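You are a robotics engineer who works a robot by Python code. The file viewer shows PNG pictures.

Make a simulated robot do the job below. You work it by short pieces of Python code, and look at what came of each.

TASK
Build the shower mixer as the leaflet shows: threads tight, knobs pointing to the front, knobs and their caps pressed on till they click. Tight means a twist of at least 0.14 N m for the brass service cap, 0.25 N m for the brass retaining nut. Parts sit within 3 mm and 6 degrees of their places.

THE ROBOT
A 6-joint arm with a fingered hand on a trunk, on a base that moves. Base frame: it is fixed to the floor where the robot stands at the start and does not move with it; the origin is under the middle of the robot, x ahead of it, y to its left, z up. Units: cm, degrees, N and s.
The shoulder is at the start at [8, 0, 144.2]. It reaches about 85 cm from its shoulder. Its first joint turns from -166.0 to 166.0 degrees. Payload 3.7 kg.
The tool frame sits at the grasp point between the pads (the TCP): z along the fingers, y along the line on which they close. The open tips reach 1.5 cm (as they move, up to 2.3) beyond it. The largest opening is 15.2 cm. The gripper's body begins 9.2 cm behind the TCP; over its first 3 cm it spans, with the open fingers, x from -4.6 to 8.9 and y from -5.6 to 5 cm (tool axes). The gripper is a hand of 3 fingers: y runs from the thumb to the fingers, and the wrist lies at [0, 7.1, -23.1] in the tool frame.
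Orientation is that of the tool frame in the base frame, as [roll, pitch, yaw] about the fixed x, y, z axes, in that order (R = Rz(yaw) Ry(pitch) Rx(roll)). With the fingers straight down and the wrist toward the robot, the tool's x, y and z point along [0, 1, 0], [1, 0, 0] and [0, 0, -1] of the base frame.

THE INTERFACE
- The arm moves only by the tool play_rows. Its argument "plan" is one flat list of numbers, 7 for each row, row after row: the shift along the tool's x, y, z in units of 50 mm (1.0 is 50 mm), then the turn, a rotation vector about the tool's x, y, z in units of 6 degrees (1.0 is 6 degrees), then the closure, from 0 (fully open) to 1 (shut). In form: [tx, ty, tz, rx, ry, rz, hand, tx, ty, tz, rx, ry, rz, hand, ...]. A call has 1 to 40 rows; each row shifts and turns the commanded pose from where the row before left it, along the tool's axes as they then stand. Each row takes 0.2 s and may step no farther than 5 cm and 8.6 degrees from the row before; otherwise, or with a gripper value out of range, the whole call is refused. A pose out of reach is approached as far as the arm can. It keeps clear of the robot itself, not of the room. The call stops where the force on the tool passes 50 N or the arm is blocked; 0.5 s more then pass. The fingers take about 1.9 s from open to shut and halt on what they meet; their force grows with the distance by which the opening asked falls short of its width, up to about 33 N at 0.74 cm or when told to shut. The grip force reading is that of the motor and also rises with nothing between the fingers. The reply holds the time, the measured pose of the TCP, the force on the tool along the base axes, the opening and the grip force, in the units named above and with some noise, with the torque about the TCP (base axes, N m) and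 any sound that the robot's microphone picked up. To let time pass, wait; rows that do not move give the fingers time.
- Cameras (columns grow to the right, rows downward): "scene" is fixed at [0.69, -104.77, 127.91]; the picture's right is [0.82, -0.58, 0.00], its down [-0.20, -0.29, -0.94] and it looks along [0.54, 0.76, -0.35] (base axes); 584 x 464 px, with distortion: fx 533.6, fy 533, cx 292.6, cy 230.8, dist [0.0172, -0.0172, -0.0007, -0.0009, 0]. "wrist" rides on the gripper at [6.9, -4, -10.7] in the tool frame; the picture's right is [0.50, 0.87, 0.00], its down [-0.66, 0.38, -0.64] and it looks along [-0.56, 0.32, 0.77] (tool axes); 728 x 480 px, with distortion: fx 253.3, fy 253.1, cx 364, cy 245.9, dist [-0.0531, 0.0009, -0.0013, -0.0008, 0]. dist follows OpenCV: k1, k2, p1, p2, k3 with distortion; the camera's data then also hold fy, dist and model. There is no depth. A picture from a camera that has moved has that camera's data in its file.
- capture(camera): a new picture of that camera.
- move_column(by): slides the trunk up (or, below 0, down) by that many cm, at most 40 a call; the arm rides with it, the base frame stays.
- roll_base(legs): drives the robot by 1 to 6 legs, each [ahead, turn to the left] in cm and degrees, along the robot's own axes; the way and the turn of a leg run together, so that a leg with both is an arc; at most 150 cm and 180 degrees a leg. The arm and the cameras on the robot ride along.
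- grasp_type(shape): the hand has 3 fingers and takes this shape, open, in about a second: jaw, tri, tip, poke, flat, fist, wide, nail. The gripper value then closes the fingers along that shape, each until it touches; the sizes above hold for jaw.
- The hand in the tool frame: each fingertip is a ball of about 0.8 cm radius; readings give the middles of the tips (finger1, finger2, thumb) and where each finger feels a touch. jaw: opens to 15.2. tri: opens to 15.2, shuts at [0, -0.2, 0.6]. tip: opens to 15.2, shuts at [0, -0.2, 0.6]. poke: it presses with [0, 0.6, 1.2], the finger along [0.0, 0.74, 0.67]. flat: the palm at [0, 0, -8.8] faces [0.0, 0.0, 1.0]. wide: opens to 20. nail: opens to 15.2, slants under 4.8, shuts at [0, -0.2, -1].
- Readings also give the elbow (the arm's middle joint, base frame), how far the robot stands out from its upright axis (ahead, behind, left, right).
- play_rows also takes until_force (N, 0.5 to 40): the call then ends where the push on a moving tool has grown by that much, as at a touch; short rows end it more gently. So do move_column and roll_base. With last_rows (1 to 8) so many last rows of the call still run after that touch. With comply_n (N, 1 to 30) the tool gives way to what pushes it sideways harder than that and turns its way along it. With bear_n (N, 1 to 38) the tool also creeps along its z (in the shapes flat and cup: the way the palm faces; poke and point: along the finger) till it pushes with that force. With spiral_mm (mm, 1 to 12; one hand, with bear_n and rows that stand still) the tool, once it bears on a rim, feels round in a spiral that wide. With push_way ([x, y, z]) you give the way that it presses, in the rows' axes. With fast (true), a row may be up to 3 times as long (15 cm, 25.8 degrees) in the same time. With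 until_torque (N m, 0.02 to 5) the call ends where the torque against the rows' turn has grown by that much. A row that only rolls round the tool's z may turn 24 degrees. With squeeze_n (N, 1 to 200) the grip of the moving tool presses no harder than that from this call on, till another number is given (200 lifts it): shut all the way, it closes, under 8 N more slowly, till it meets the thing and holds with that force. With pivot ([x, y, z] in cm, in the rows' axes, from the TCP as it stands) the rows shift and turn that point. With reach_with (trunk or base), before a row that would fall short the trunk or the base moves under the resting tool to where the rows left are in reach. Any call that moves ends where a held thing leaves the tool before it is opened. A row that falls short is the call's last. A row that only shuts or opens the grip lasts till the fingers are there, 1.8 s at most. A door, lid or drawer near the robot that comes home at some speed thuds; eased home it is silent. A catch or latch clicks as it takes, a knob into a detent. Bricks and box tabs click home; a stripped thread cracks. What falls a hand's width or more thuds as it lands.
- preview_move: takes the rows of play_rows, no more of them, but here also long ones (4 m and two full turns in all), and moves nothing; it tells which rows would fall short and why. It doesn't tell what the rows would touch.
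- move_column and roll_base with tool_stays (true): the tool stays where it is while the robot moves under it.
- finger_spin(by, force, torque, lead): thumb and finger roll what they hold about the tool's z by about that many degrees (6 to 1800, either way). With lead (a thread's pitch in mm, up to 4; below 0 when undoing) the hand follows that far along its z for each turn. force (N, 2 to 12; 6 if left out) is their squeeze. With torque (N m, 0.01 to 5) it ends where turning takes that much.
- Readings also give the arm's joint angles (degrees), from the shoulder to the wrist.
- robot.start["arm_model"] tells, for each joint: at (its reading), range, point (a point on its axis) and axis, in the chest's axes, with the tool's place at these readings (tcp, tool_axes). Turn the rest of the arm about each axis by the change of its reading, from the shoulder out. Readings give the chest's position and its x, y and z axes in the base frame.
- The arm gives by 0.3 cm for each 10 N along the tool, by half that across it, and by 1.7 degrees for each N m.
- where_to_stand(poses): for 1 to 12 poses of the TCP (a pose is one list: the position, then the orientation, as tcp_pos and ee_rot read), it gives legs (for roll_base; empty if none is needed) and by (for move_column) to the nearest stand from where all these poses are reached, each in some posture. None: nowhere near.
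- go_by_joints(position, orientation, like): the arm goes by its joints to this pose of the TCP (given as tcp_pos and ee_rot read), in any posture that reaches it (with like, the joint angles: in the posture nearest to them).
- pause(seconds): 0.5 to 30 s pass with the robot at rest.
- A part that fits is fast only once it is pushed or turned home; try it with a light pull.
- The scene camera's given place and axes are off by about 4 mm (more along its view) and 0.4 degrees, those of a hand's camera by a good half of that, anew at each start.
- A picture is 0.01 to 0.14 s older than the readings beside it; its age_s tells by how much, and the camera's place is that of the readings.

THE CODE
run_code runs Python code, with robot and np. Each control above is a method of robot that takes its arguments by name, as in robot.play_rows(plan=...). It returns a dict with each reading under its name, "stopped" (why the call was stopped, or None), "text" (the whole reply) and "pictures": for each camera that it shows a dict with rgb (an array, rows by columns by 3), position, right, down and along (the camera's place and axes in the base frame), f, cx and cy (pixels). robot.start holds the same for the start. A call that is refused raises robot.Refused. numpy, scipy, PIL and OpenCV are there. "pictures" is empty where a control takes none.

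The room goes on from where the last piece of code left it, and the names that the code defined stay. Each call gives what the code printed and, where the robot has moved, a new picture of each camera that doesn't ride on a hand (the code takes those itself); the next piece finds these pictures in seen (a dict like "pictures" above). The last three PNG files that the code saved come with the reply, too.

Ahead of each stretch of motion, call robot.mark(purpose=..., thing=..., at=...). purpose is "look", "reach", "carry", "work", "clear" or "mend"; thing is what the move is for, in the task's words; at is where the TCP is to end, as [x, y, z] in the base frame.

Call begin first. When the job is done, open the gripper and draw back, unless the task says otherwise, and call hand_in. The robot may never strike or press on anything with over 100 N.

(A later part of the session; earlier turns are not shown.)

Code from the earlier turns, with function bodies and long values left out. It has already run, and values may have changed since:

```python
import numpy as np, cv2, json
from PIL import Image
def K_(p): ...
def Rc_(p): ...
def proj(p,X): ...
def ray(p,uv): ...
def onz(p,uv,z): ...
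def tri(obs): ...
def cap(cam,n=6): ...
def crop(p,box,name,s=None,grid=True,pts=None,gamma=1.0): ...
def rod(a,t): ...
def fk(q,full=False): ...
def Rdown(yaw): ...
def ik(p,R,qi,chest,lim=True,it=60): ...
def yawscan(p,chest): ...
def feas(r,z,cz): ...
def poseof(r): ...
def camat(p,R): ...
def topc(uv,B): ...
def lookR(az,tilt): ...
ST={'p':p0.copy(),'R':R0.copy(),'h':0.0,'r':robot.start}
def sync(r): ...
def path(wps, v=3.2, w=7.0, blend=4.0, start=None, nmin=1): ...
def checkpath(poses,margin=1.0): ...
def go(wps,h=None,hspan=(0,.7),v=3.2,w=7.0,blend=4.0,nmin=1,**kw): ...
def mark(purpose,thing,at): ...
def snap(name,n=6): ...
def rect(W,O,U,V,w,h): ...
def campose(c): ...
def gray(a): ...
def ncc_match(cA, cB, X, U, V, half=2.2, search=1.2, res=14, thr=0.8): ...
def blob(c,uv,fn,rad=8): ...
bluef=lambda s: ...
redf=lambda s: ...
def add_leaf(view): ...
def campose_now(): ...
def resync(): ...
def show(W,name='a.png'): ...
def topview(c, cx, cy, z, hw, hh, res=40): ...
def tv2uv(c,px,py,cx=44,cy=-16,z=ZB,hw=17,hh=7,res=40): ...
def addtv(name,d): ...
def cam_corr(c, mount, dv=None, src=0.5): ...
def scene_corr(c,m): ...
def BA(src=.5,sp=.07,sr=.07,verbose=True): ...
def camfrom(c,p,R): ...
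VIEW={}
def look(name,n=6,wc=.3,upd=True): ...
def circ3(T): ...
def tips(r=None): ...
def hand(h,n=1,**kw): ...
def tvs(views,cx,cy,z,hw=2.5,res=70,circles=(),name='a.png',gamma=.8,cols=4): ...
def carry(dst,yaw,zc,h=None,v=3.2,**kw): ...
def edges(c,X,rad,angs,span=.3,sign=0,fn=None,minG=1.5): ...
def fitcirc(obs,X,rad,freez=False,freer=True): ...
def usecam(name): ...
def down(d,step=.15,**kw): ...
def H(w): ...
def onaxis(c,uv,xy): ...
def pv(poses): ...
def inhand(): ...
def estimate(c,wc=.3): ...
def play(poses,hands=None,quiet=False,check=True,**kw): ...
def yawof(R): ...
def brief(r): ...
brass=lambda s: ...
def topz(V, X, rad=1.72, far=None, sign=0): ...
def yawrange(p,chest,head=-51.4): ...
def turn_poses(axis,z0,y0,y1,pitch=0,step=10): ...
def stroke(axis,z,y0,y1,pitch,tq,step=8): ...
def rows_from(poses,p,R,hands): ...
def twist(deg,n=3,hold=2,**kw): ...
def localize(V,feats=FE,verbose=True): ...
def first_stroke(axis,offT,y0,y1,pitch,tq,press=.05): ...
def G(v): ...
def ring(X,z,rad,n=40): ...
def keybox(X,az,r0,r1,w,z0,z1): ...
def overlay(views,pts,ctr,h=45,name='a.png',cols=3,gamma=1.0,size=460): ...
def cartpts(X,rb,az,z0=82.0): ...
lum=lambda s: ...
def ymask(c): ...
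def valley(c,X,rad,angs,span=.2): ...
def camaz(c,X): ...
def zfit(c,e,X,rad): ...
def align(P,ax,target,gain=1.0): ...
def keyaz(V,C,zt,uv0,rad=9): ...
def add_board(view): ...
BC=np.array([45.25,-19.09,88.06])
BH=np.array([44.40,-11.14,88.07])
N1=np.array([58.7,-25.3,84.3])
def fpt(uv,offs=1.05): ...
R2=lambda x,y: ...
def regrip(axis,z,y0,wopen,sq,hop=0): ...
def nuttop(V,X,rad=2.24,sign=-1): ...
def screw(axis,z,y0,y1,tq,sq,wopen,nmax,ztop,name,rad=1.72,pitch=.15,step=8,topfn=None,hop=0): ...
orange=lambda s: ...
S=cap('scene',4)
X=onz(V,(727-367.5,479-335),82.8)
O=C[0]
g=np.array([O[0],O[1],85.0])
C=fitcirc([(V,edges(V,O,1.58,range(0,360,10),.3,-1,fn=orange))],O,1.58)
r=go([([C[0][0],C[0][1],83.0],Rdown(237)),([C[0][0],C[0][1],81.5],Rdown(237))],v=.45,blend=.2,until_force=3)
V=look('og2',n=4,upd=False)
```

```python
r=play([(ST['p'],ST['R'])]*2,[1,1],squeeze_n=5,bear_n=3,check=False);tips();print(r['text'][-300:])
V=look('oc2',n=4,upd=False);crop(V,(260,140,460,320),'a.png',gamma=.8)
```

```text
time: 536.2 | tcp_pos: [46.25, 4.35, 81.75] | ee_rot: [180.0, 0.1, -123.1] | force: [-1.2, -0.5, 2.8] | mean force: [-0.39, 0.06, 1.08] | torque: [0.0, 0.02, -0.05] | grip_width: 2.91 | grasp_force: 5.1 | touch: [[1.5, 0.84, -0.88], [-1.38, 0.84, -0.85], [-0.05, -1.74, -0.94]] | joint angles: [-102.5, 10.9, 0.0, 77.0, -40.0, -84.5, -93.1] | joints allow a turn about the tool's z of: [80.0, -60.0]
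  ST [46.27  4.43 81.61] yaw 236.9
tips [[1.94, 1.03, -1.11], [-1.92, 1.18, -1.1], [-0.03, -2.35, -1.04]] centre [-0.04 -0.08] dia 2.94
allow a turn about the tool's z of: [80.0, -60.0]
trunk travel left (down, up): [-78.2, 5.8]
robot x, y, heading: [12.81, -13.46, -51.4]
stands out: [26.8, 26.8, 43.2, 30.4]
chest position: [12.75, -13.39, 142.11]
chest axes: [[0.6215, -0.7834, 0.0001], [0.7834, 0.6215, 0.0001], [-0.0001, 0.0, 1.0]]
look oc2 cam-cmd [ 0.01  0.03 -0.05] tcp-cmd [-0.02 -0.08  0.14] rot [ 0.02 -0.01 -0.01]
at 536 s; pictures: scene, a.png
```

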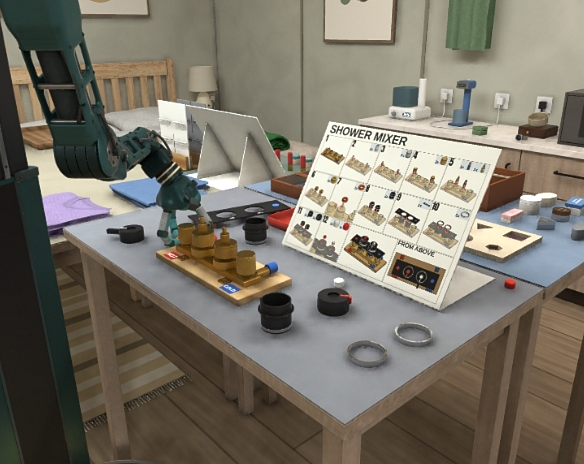

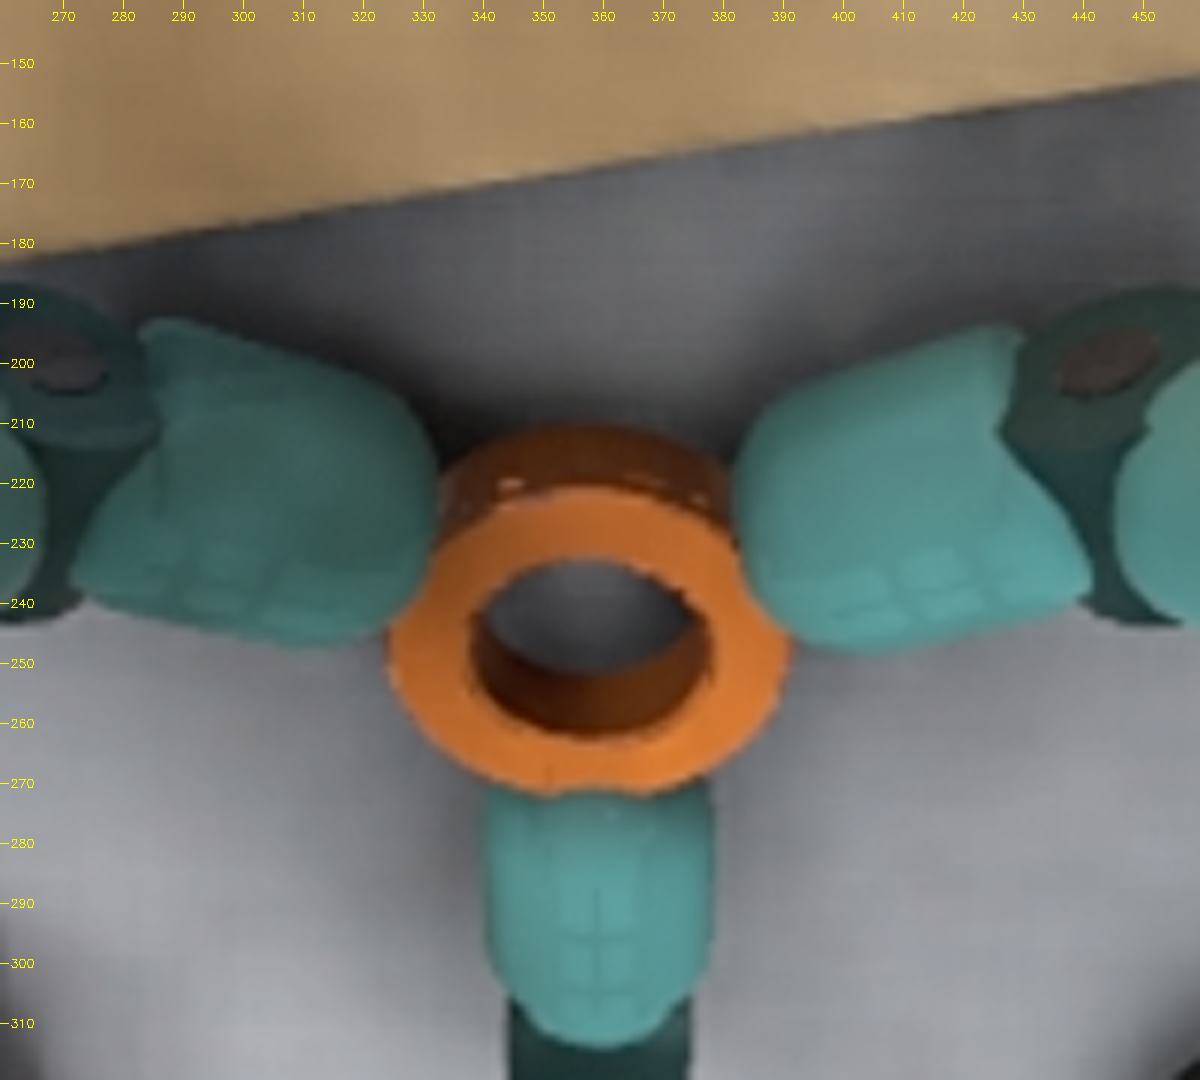

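```python
p=np.array([BH[0],BH[1],93.6])
mark('mend','orange stop ring',p)
a=ST['p'].copy()
r=play([(a+[0,0,.8*(i+1)],ST['R']) for i in range(4)]);tips()
V=look('ol2',n=4);b=crop(V,(300,190,420,300),None,gamma=.8,s=6);a_=crop(VIEW['oc2'],(300,190,420,300),None,gamma=.8,s=6);Image.fromarray(np.hstack([a_,b])).save('a.png')
```

```text
time: 537.5 | tcp_pos: [46.26, 4.3, 84.8] | ee_rot: [180.0, 0.0, -123.1] | force: [0.1, 0.4, 0.1] | torque: [0.0, 0.04, 0.03] | grip_width: 2.87 | grasp_force: 4.7 | touch: [[1.48, 0.68, -1.12], [-1.33, 0.8, -1.03], [-0.07, -1.54, -1.14]] | joint angles: [-102.5, 10.2, 0.0, 84.6, -39.8, -89.9, -97.6] | joints allow a turn about the tool's z of: [50.0, -60.0]
  ST [46.27  4.43 84.81] yaw 236.9
tips [[1.94, 1.03, -1.11], [-1.92, 1.18, -1.1], [-0.03, -2.35, -1.04]] centre [-0.04 -0.08] dia 2.94
look ol2 cam-cmd [ 0.02 -0.21 -0.12] tcp-cmd [-0.01 -0.13 -0.01] rot [-0.07  0.02  0.02]
at 537 s; pictures: scene, a.png
```

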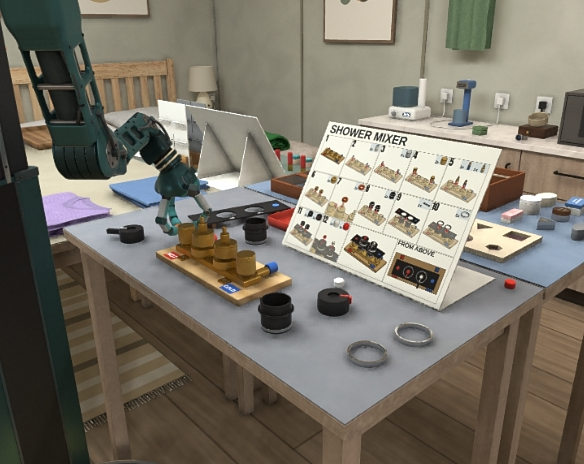

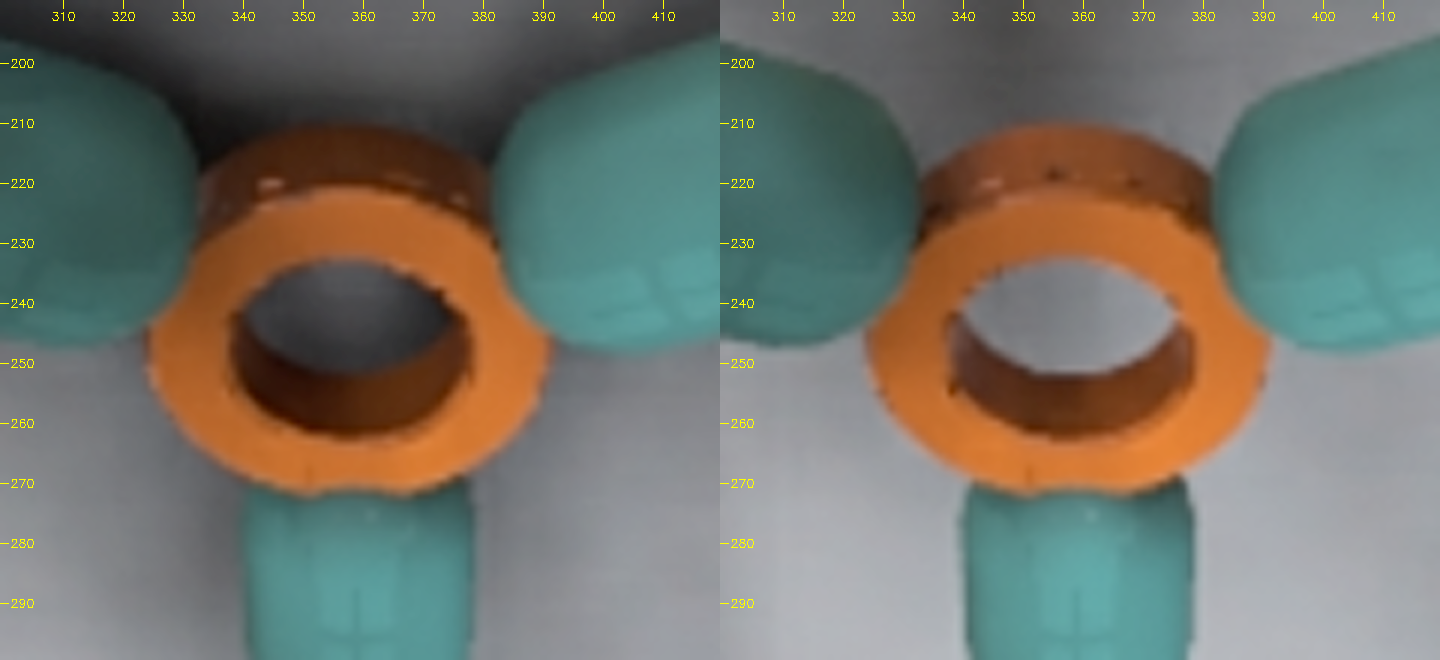

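```python
X=ST['p']+[0,0,1.2]
C=fitcirc([(V,edges(V,X,.93,range(0,360,10),.3,1,fn=orange))],X,.93);print(C[0]-ST['p'],C[1:],inhand())
offT=ST['R'].T@(((C[0]-ST['p'])+inhand())/2*[1,1,0])
R=Rdown(237);p=np.array([BH[0],BH[1],93.5])-R@offT
a=ST['p'];ps=path([([a[0],a[1]-.3,91],R),([45.4,-2,93.7],R),(p,R)],blend=2.5,v=1.5);print(checkpath(ps))
r=play(ps)
V=look('oH',n=8);crop(V,(280,140,440,300),'a.png',gamma=.8);d=localize(V)
```

```text
[ 0.03 -0.05  1.2 ] (0.956, 0.015) [0.05 0.01 0.  ]
(np.float64(12.7), (8, array([ -96.,    3.,  113.,  -40., -102., -116.])))
time: 541.2 | tcp_pos: [44.55, -11.13, 93.59] | ee_rot: [180.0, -0.2, -123.2] | force: [0.7, -0.1, -0.2] | torque: [0.01, 0.0, -0.01] | grip_width: 2.91 | grasp_force: 4.8 | touch: [[1.42, 0.75, -1.0], [-1.27, 0.8, -1.01], [-0.1, -1.55, -1.1]] | joint angles: [-82.5, -6.8, 0.0, 124.0, -35.6, -96.0, -126.7] | joints allow a turn about the tool's z of: [30.0, -40.0]
  ST [ 44.36 -11.12  93.5 ] yaw 237.0
look oH cam-cmd [ 0.02 -0.08  0.01] tcp-cmd [ 0.19 -0.01  0.09] rot [-0.1   0.13 -0.06]
localize []
at 541 s; pictures: scene, a.png
```

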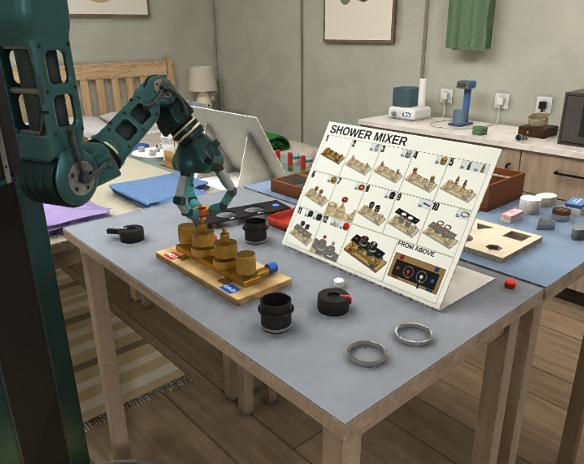

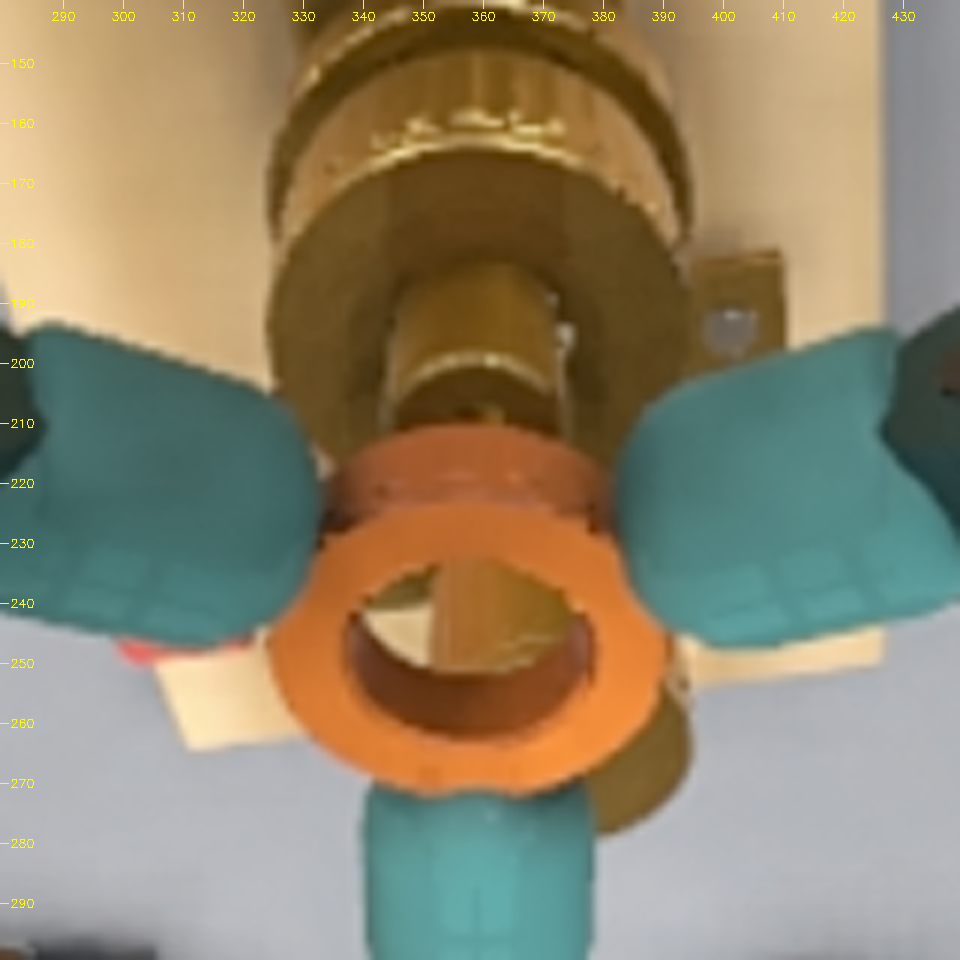

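```python
cam_h=(V['position']-BH)[:2];cam_h/=np.linalg.norm(cam_h)
nk=onz(V,(358.6,199.3),91.33)[:2]-cam_h*.79
X=ST['p']+[0,0,1.2];C=fitcirc([(V,edges(V,X,.93,range(0,360,10),.3,1,fn=orange))],X,.93)
Cn=fitcirc([(V,edges(V,[BH[0],BH[1],89.45],2.24,camaz(V,BH)+np.r_[np.arange(-100,-55,5),np.arange(60,100,5)],.25,-1,fn=lambda s:-s[...,1]))],[BH[0],BH[1],89.45],2.24,freer=False)
print(nk,C,Cn,ST['p']+inhand())
ringc=(C[0][:2]+(ST['p']+inhand())[:2])/2; tg=(nk+BH[:2])/2
t=ST['p'][:2]+tg-ringc;print(t)
mark('carry','orange stop ring',[t[0],t[1],89.5])
r=go([([t[0],t[1],92.6],R),([t[0],t[1],89.1],R)],v=.45,blend=.2,until_force=2.5)
V=look('oH2',n=4,upd=False);crop(V,(280,140,440,300),'a.png',gamma=.8)
```

```text
[ 44.45 -11.14] (array([ 44.44, -11.19,  94.72]), 0.952, 0.019) (array([ 44.41, -11.03,  89.45]), 2.24, 0.02) [ 44.46 -11.22  93.52]
[ 44.38 -11.09]
time: 544.2 | tcp_pos: [44.49, -10.94, 89.54] | ee_rot: [179.9, -0.2, -122.9] | force: [0.3, 0.2, 0.3] | torque: [-0.02, -0.03, 0.01] | grip_width: 2.92 | grasp_force: 5.2 | touch: [[1.45, 0.68, -1.06], [-1.24, 0.75, -1.1], [-0.06, -1.66, -1.02]] | joint angles: [-82.6, -8.7, 0.0, 116.6, -35.3, -88.1, -121.3] | joints allow a turn about the tool's z of: [40.0, -40.0] | stopped in row 12: the force on the tool changed by as much as was asked; the commanded pose now lies on the row's line, as far along as the tool got
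  ST [ 44.38 -11.09  89.46] yaw 237.0
look oH2 cam-cmd [-0.01  0.1  -0.03] tcp-cmd [0.11 0.15 0.08] rot [0.01 0.03 0.1 ]
at 544 s; pictures: scene, a.png
```

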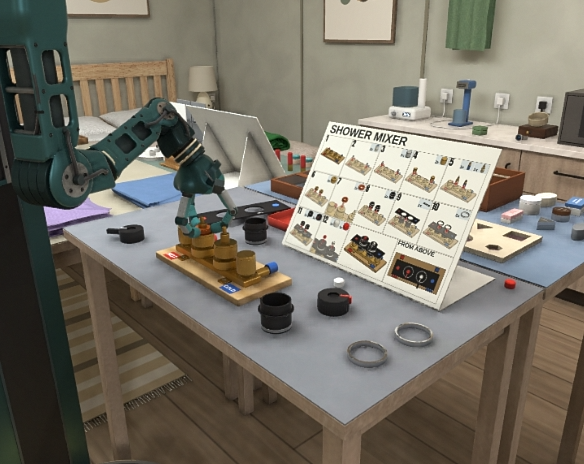

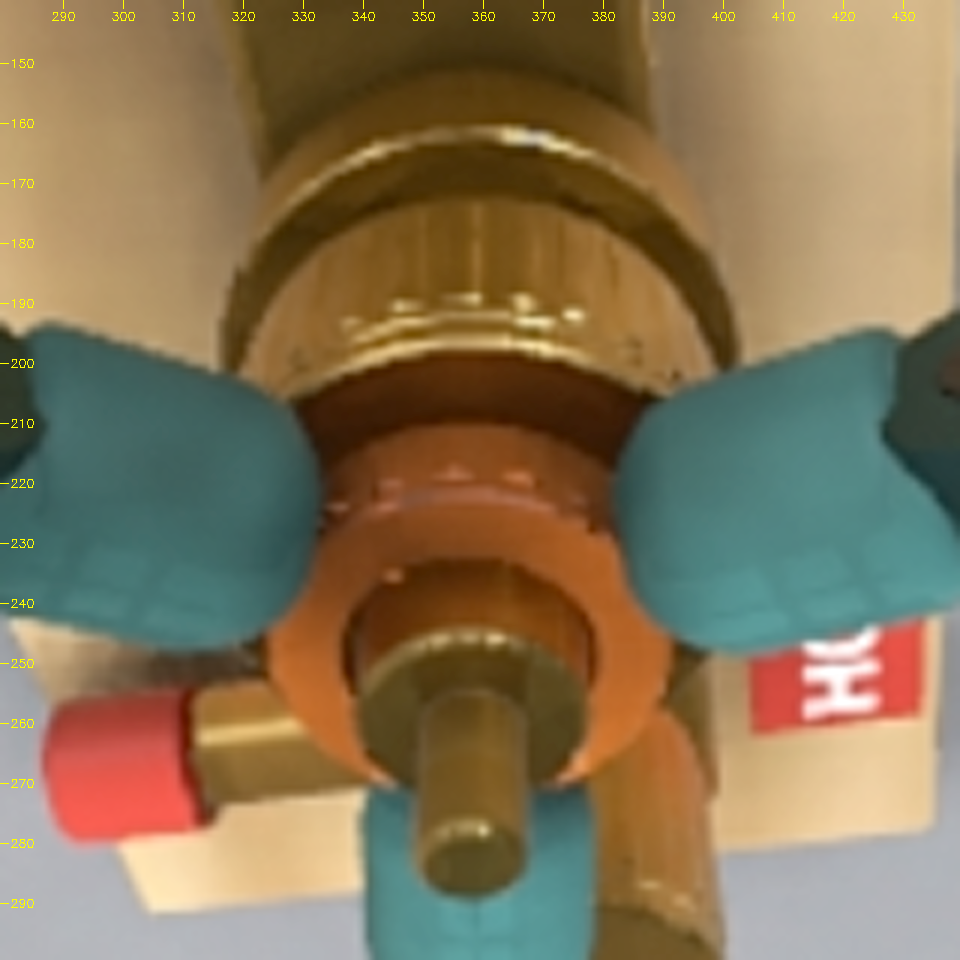

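```python
ST['p']=ST['p']+[0,.08,0]
mark('clear','orange stop ring',ST['p'])
r=play([(ST['p']+[0,0,.15],ST['R'])]*2,[ST['h'],H(4.2)],check=False)
V=look('oH3',n=4);crop(V,(280,140,440,300),'a.png',gamma=.8)
X=np.array([BH[0],BH[1],90.3]);e=edges(V,X,1.59,camaz(V,X)+np.arange(110,251,6),.3,-1,fn=lambda s:s[...,0]-s[...,1]);print(zfit(V,e,X,1.59))
SL1=np.array([43.0,-39.9,86.7]);SL2=np.array([60.2,-5.3,86.7])
o=[tvs(['k1h','base1','body1','S'],*SL1,name=None,hw=3.5,res=50,gamma=.5),tvs(['wH','cvH','wh','body1'],*SL2,name=None,hw=3.5,res=50,gamma=.5)]
Image.fromarray(np.vstack(o)).save('b.png')
```

```text
time: 545.6 | tcp_pos: [44.29, -11.02, 89.53] | ee_rot: [179.9, -0.2, -122.9] | force: [-0.2, -0.8, 0.1] | torque: [-0.01, -0.02, 0.01] | grip_width: 4.02 | grasp_force: 0.0 | joint angles: [-82.6, -8.7, 0.0, 116.9, -35.2, -88.4, -121.4] | joints allow a turn about the tool's z of: [40.0, -40.0]
  ST [ 44.38 -11.01  89.61] yaw 237.0
look oH3 cam-cmd [ 0.04 -0.07 -0.12] tcp-cmd [-0.09 -0.01 -0.08] rot [-0.02  0.06  0.05]
90.58793375232752
at 546 s; pictures: scene, a.png, b.png
```

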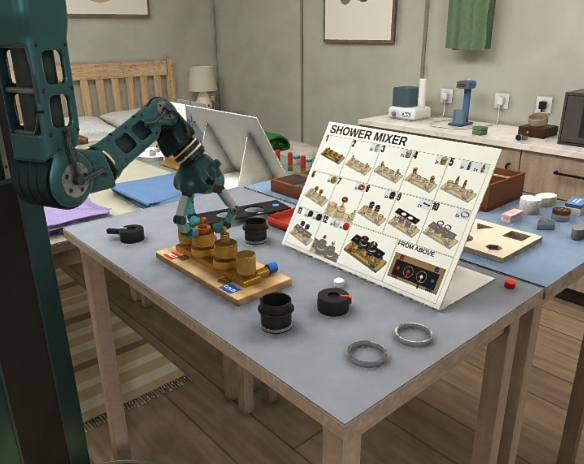

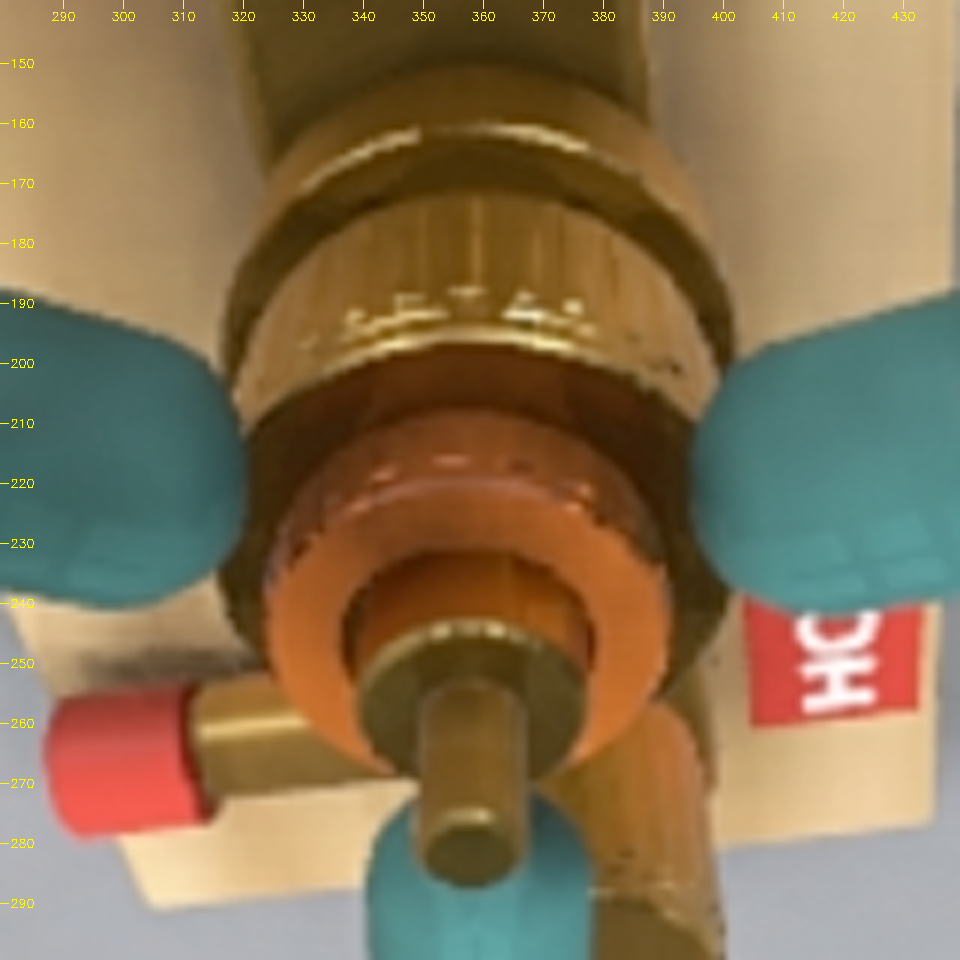

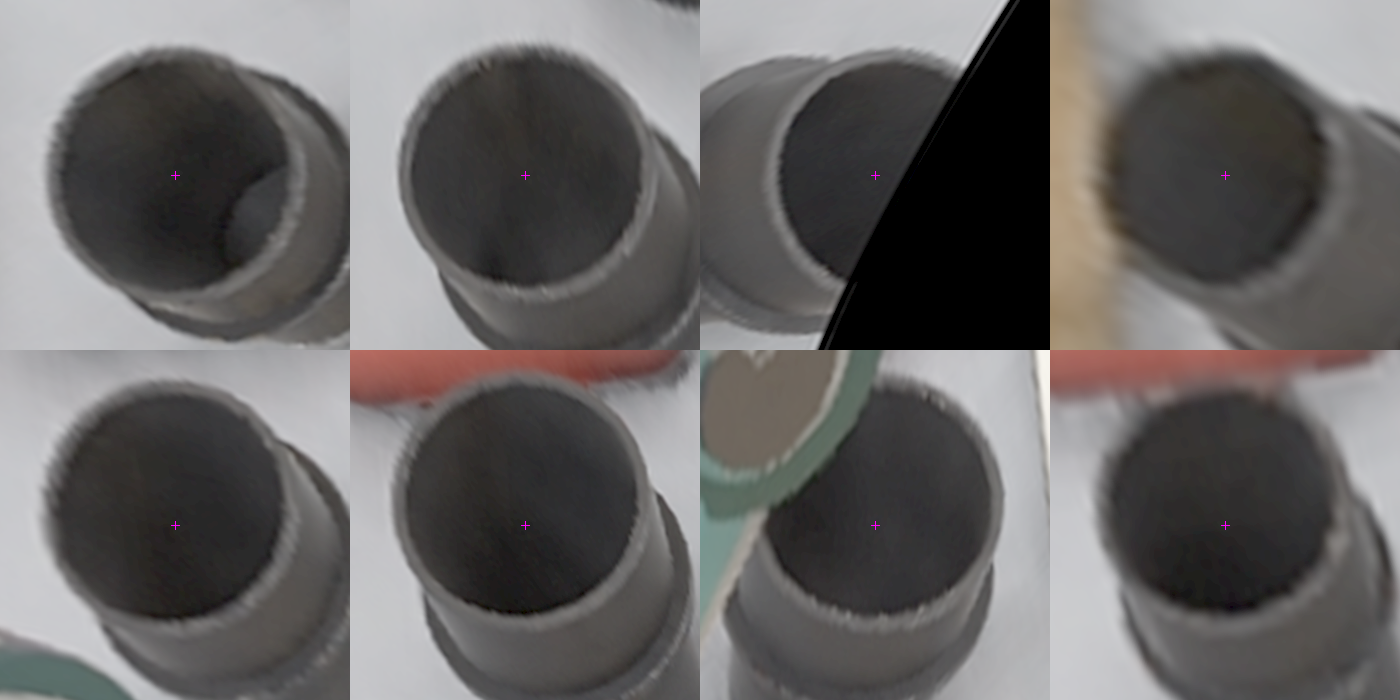

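```python
def edge_z(V,uv,C,rad):
    h=(V['position']-np.array([C[0],C[1],0]))[:2];h/=np.linalg.norm(h);return round(float(onaxis(V,uv,np.array(C[:2])+rad*h)[0]),2)
print('ring bottom',edge_z(V,(358,207.3),BH,1.59),'ring top',edge_z(V,(358,219),BH,1.55),'nut top',edge_z(V,(358,196.3),BH,2.17),'neck top',edge_z(V,(358,244),BH,.8),'spindle',onaxis(V,(358,281),BH)[0])
c=VIEW['oh3'];print('on table',edge_z(c,(360,176.8),[46.25,4.33],1.59),edge_z(c,(360,184.7),[46.25,4.33],1.55))
c=VIEW['n1g'];print('nut on table',edge_z(c,(357.5,196.8),N1,2.17))
for nm,X,vs in(('SL1',[43.05,-39.92,86.7],('k1h','base1')),('SL2',[60.6,-5.2,86.7],('wH','cvH','oM','body1'))):
    ob=[(G(v),edges(G(v),X,2.33,range(0,360,10),.25,1)) for v in vs]; ob=[o for o in ob if len(o[1])>3]
    ob=[(c,edges(c,X,2.33,camaz(c,X)+np.arange(-100,101,8),.25,1)) for c,_ in ob]
    C=fitcirc(ob,np.array(X),2.33,True); globals()[nm]=C[0];print(nm,C)
pts=np.r_[ring(SL2,SL2[2],2.55),ring(SL2,85.2,2.85),ring(SL2,82,2.55)]
overlay(['wH','cvH','oM','body1','cvC','S'],pts,SL2,gamma=.5)
```

```text
ring bottom 89.71 ring top 90.62 nut top 89.72 neck top 91.43 spindle 92.84650994374516
on table 81.75 82.66
nut on table 84.53
SL1 (array([ 43.06, -39.88,  86.85]), 2.439, 0.037)
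SL2 (array([60.58, -5.21, 86.91]), 2.425, 0.049)
at 546 s; pictures: a.png
```

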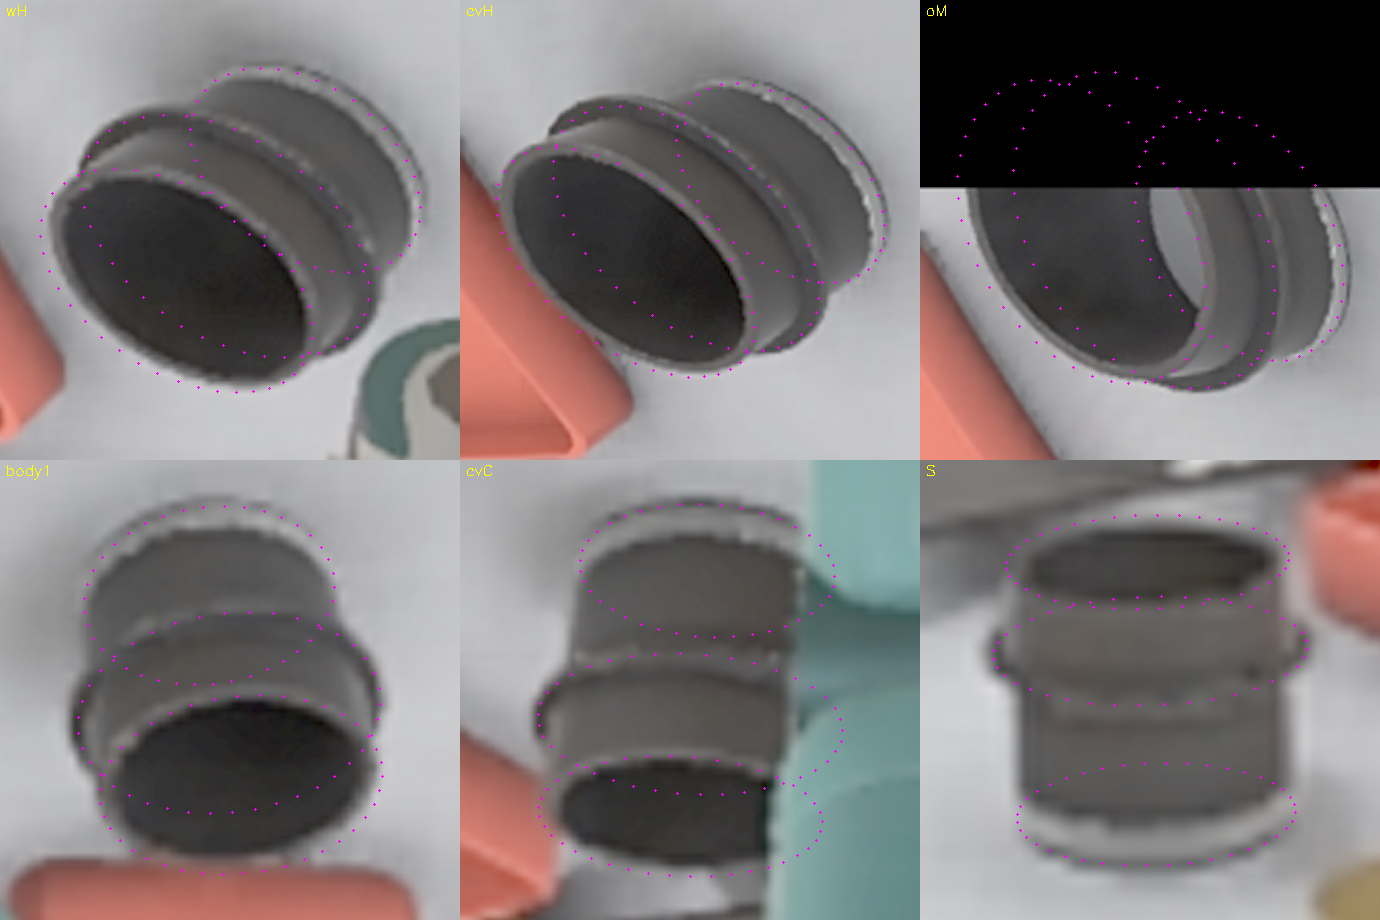

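```python
SL1=np.array([43.06,-39.88,86.75]);SL2=np.array([60.55,-5.25,86.75])
p=np.array([SL1[0],SL1[1],92.5])
mark('clear','orange stop ring',ST['p']+[0,0,5])
a=ST['p'].copy()
ps=path([(a+[0,0,6],ST['R']),([43.5,-26,95.5],Rdown(218)),(p,Rdown(203))],blend=2);print(checkpath(ps));n=len(ps)
hs=[ST['h']+(H(11)-ST['h'])*np.clip((i/n-.5)/.5,0,1) for i in range(n)]
mark('reach','sleeve',p)
r=play(ps,hs)
r=robot.grasp_type(shape='tip');ST['r']=r;ST['h']=0
V=look('s1h',n=6);show(V)
def slfit(V,X): return fitcirc([(V,edges(V,X,2.55,camaz(V,X)+np.arange(95,266,6),.3,1))],X,2.55,freer=False)
print(slfit(V,SL1),fitcirc([(V,edges(V,SL1,2.33,camaz(V,SL1)+np.arange(-90,91,6),.15,1))],SL1,2.33))
tvs([V],*SL1,hw=3.5,res=100,gamma=.5,circles=[(SL1[0],SL1[1],2.55),(SL1[0],SL1[1],2.33)],name='b.png');
```

```text
(np.float64(15.0), (6, array([ -53.,  -11.,  132.,  -30.,  -93., -138.])))
time: 548.7 | tcp_pos: [43.13, -39.87, 92.6] | ee_rot: [179.8, 0.0, -156.9] | force: [0.3, 0.6, 0.0] | torque: [-0.01, 0.0, 0.0] | grip_width: 9.73 | grasp_force: 0.1 | joint angles: [-20.3, -3.6, 0.0, 118.4, -22.2, -81.5, -147.7] | joints allow a turn about the tool's z of: [60.0, -20.0]
  ST [ 43.06 -39.88  92.5 ] yaw 203.0
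look s1h cam-cmd [-0.02  0.01 -0.1 ] tcp-cmd [0.09 0.04 0.11] rot [0.09 0.1  0.09]
(array([ 42.88, -40.  ,  86.75]), 2.55, 0.007) (array([ 43.02, -39.82,  86.75]), 2.336, 0.031)
at 550 s; pictures: scene, a.png, b.png
```

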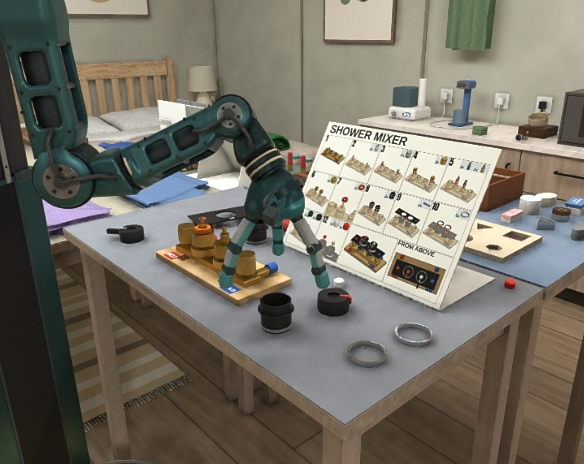

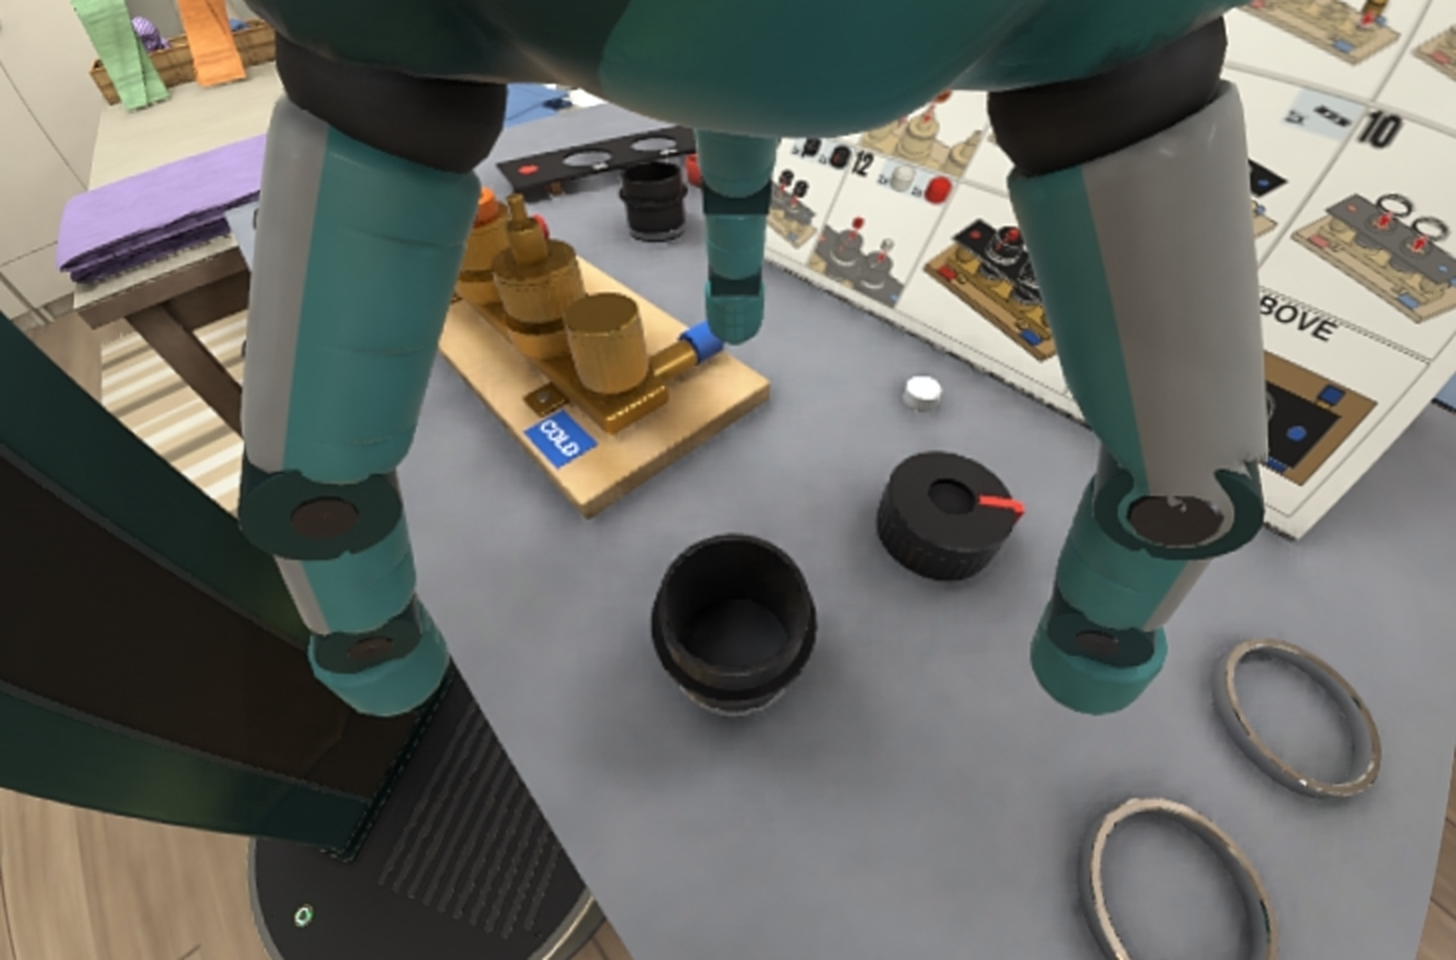

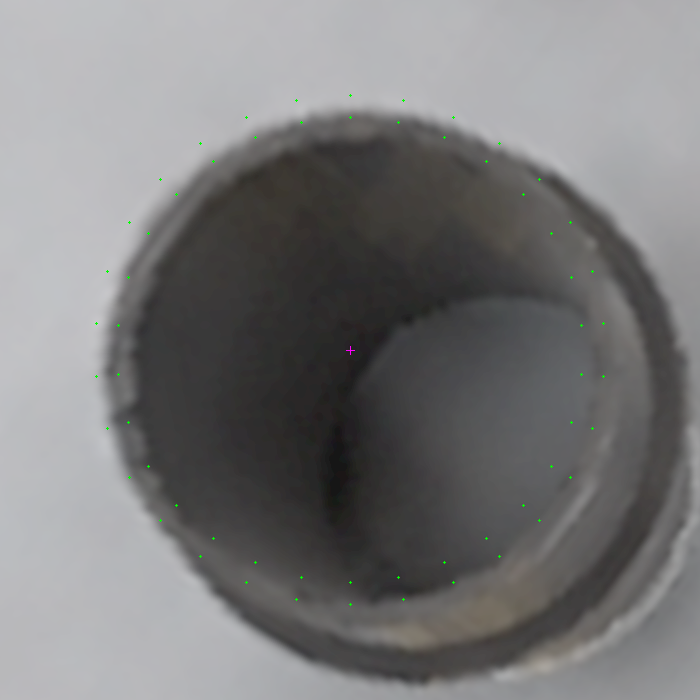

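```python
SL1=np.array([42.9,-39.99,86.75]);g=np.array([SL1[0],SL1[1],86.85])
mark('reach','sleeve',g)
r=go([(g,Rdown(203))],h=H(6.8),hspan=(0,.75),v=.9)
r=hand(1,squeeze_n=10);tips()
V=look('s1c',n=4);crop(V,(270,130,450,300),'b.png',gamma=.6)
o1=slfit(V,SL1)[0]-ST['p'];print(o1,inhand())
offT=ST['R'].T@((o1+inhand())/2*[1,1,0])
R=Rdown(240);p=np.array([BC[0],BC[1],98.3])-R@offT
a=ST['p'];ps=path([([a[0],a[1]+1,94.5],Rdown(208)),([44.3,-29,98.8],Rdown(225)),(p+[0,0,.4],R),(p,R)],blend=2,v=2.8);print(checkpath(ps));pv(ps)
mark('carry','sleeve',p)
r=play(ps);tips()
V=look('s1C',n=6);crop(V,(270,100,450,300),'a.png',gamma=.6);d=localize(V)
```

```text
time: 551.6 | tcp_pos: [42.96, -39.87, 86.79] | ee_rot: [-179.9, 0.0, -156.8] | force: [-0.3, -0.2, -0.6] | torque: [-0.02, -0.03, 0.01] | grip_width: 6.95 | grasp_force: 0.1 | joint angles: [-20.2, -5.9, 0.0, 108.3, -23.5, -69.6, -142.8] | joints allow a turn about the tool's z of: [70.0, -20.0]
  ST [ 42.9  -39.99  86.85] yaw 203.0
time: 553.1 | tcp_pos: [42.98, -39.88, 86.79] | ee_rot: [-179.9, 0.0, -156.9] | force: [0.7, 0.9, -0.5] | mean force: [0.21, 0.09, 0.11] | torque: [-0.03, -0.04, -0.01] | grip_width: 4.91 | grasp_force: 10.8 | touch: [[2.19, 1.11, 0.69], [-2.09, 1.35, 0.57], [-0.08, -2.67, 0.57]] | joint angles: [-20.2, -5.9, 0.0, 108.3, -23.5, -69.5, -142.7] | joints allow a turn about the tool's z of: [70.0, -20.0]
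  ST [ 42.9  -39.99  86.85] yaw 203.0
tips [[2.59, 1.52, 0.6], [-2.65, 1.47, 0.55], [0.01, -3.25, 0.53]] centre [-0.01 -0.15] dia 4.59
look s1c cam-cmd [ 0.08  0.19 -0.13] tcp-cmd [ 0.08  0.11 -0.06] rot [-0.02 -0.08  0.17]
[ 0.11 -0.14 -0.02] [ 0.05 -0.09  0.  ]
(np.float64(9.8), (8, array([ -50.,   -8.,  137.,  -23.,  -95., -152.])))
preview: every row is in reach
time: 555.8 | tcp_pos: [45.22, -19.0, 98.58] | ee_rot: [-179.9, 0.0, -120.1] | force: [-0.5, -0.3, 0.5] | torque: [0.0, 0.0, 0.0] | grip_width: 4.9 | grasp_force: 10.2 | touch: [[2.13, 1.07, 0.69], [-2.06, 1.28, 0.59], [-0.13, -2.61, 0.64]] | joint angles: [-62.6, -7.3, 0.0, 136.4, -25.2, -95.9, -149.1] | joints allow a turn about the tool's z of: [30.0, -20.0]
  ST [ 45.11 -19.05  98.3 ] yaw 240.0
tips [[2.59, 1.52, 0.6], [-2.65, 1.47, 0.55], [-0.01, -3.31, 0.51]] centre [-0.01 -0.19] dia 4.63
look s1C cam-cmd [ 0.09 -0.12  0.09] tcp-cmd [0.11 0.05 0.28] rot [-0.04 -0.16 -0.02]
localize [('cold2', array([ 0.02, -0.02])), ('cold3', array([ 0.01, -0.03])), ('cold4', array([0.  , 0.02])), ('coldc', array([ 0.02, -0.02])), ('hot1', array([0.09, 0.14])), ('hot3', array([0.03, 0.14])), ('hot4', array([-0.02,  0.15]))]
at 556 s; pictures: scene, b.png, a.png
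```

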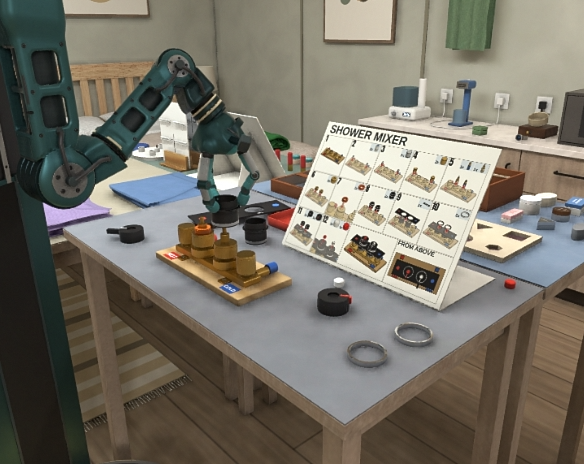

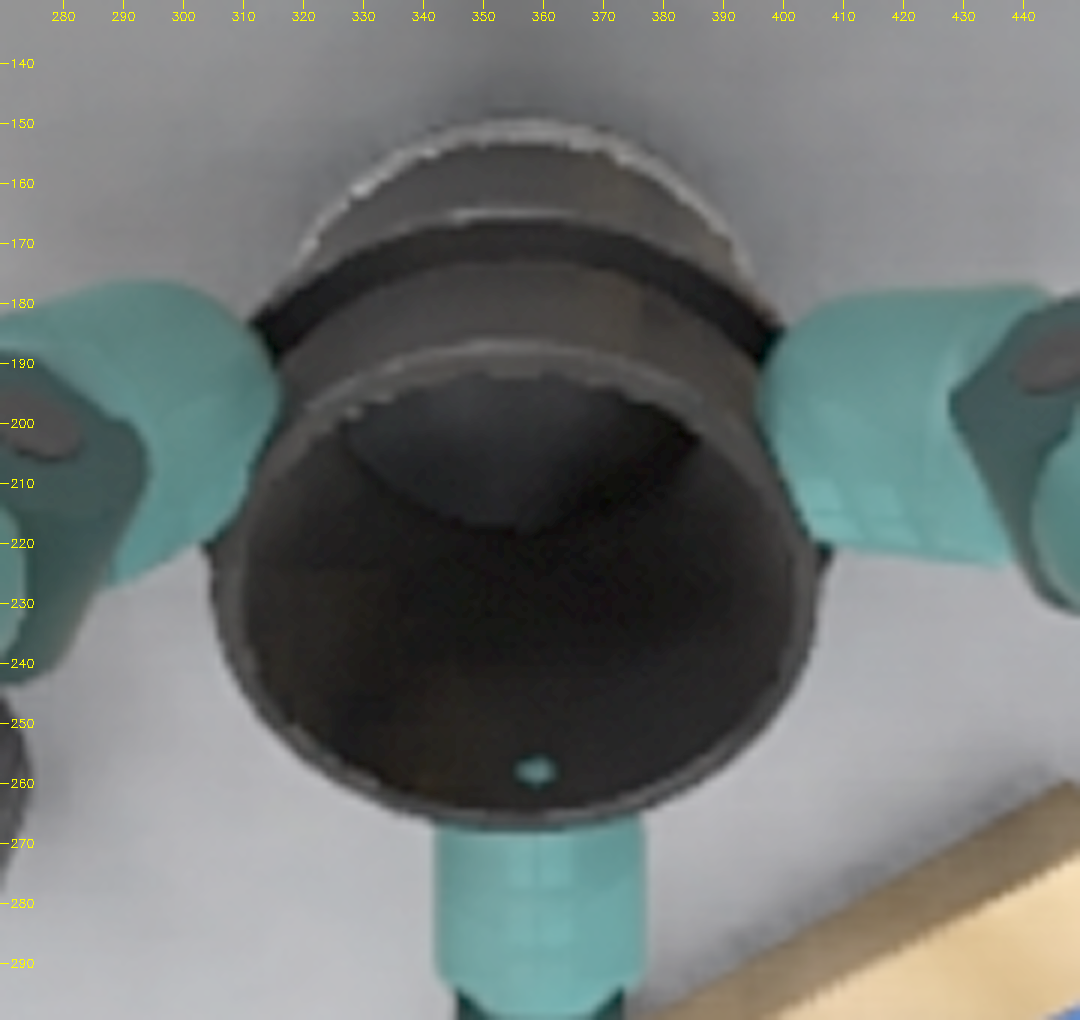

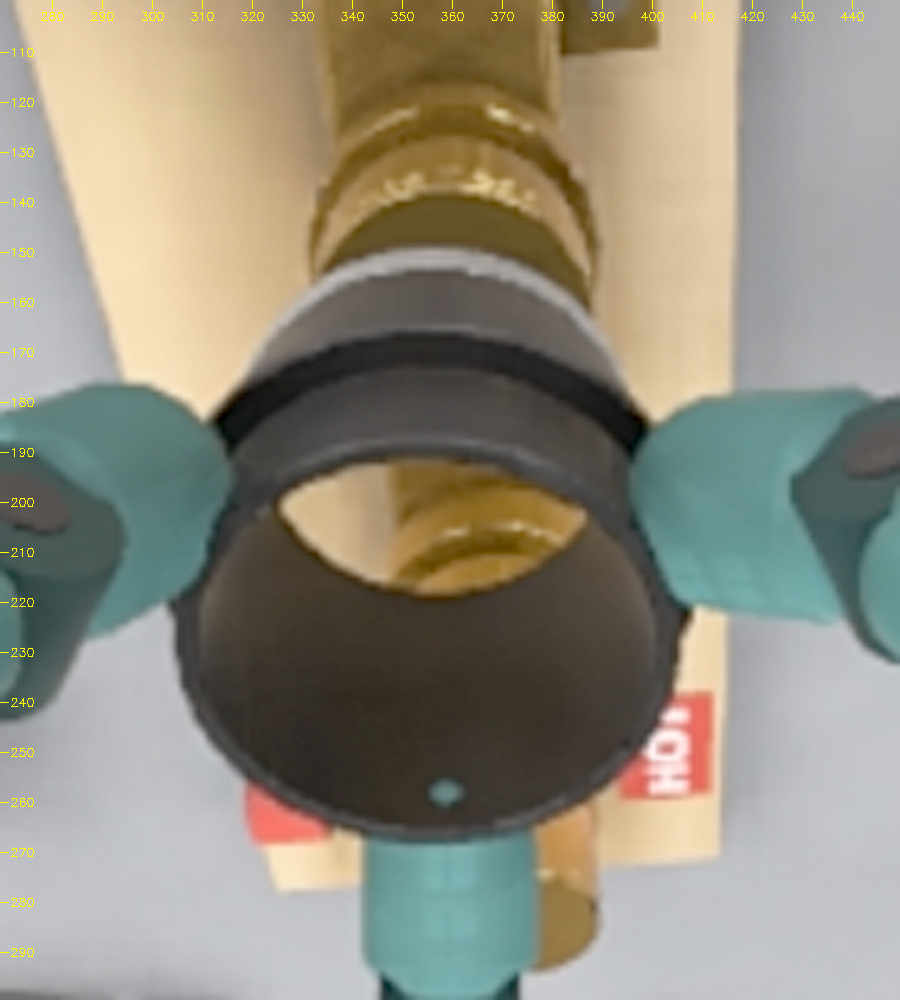

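```python
def lat(V):
    a=V['right'].copy();a[2]=0;return a/np.linalg.norm(a)
def sleeve_align(V,B,offT,d):
    ST['p']=ST['p']+d
    P=V['tool'][0]; X=P+V['tool'][1]@offT+[0,0,-4.45]
    Cs=fitcirc([(V,edges(V,X,2.56,camaz(V,X)+np.arange(-55,56,5),.25,1))],X,2.56,freer=False)
    Xn=np.array([B[0],B[1],86.55])-d
    Cn=fitcirc([(V,edges(V,Xn,2.55,camaz(V,Xn)+np.r_[np.arange(-110,-60,5),np.arange(60,110,5)],.25,1))],Xn,2.55)
    L=lat(V);print('sleeve foot',Cs,'rel',Cs[0]-P,'pred',V['tool'][1]@offT,'collar',Cn,'pred',Xn)
    off=V['tool'][1]@offT; off=off+L*((Cs[0]-P-off)@L)
    return off*[1,1,0]
off=sleeve_align(V,BC,offT,np.array([.02,.02,0]));t=BC-off;print(t,ST['p'])
mark('carry','sleeve',[t[0],t[1],91.4])
r=go([([t[0],t[1],95.6],R)],v=1.2,quiet=True)
r=go([([t[0],t[1],90.9],R)],v=.5,until_force=5)
V=look('s1C2',n=4,upd=False);crop(V,(270,100,450,300),'a.png',gamma=.6)
```

```text
sleeve foot (array([ 45.37, -19.1 ,  93.95]), 2.56, 0.011) rel [ 0.2   0.   -4.45] pred [ 0.14 -0.04  0.  ] collar (array([ 45.22, -19.03,  86.55]), 2.54, 0.011) pred [ 45.23 -19.11  86.55]
[ 45.05 -19.05  88.06] [ 45.2  -19.08  98.4 ]
time: 559.8 | tcp_pos: [45.16, -19.09, 91.39] | ee_rot: [-179.8, 0.2, -120.1] | force: [0.1, -0.2, 0.6] | torque: [0.01, 0.01, 0.03] | grip_width: 4.95 | grasp_force: 9.9 | touch: [[2.29, 1.06, 0.78], [-2.15, 1.35, 0.61], [-0.11, -2.81, 0.61]] | joint angles: [-62.6, -12.6, 0.0, 124.3, -25.4, -80.2, -141.6] | joints allow a turn about the tool's z of: [50.0, -20.0] | stopped in row 11: the force on the tool changed by as much as was asked; the commanded pose now lies on the row's line, as far along as the tool got
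  ST [ 45.05 -19.05  91.3 ] yaw 240.0
look s1C2 cam-cmd [ 0.06  0.07 -0.04] tcp-cmd [ 0.11 -0.04  0.09] rot [ 0.07 -0.19 -0.06]
at 560 s; pictures: scene, a.png
```

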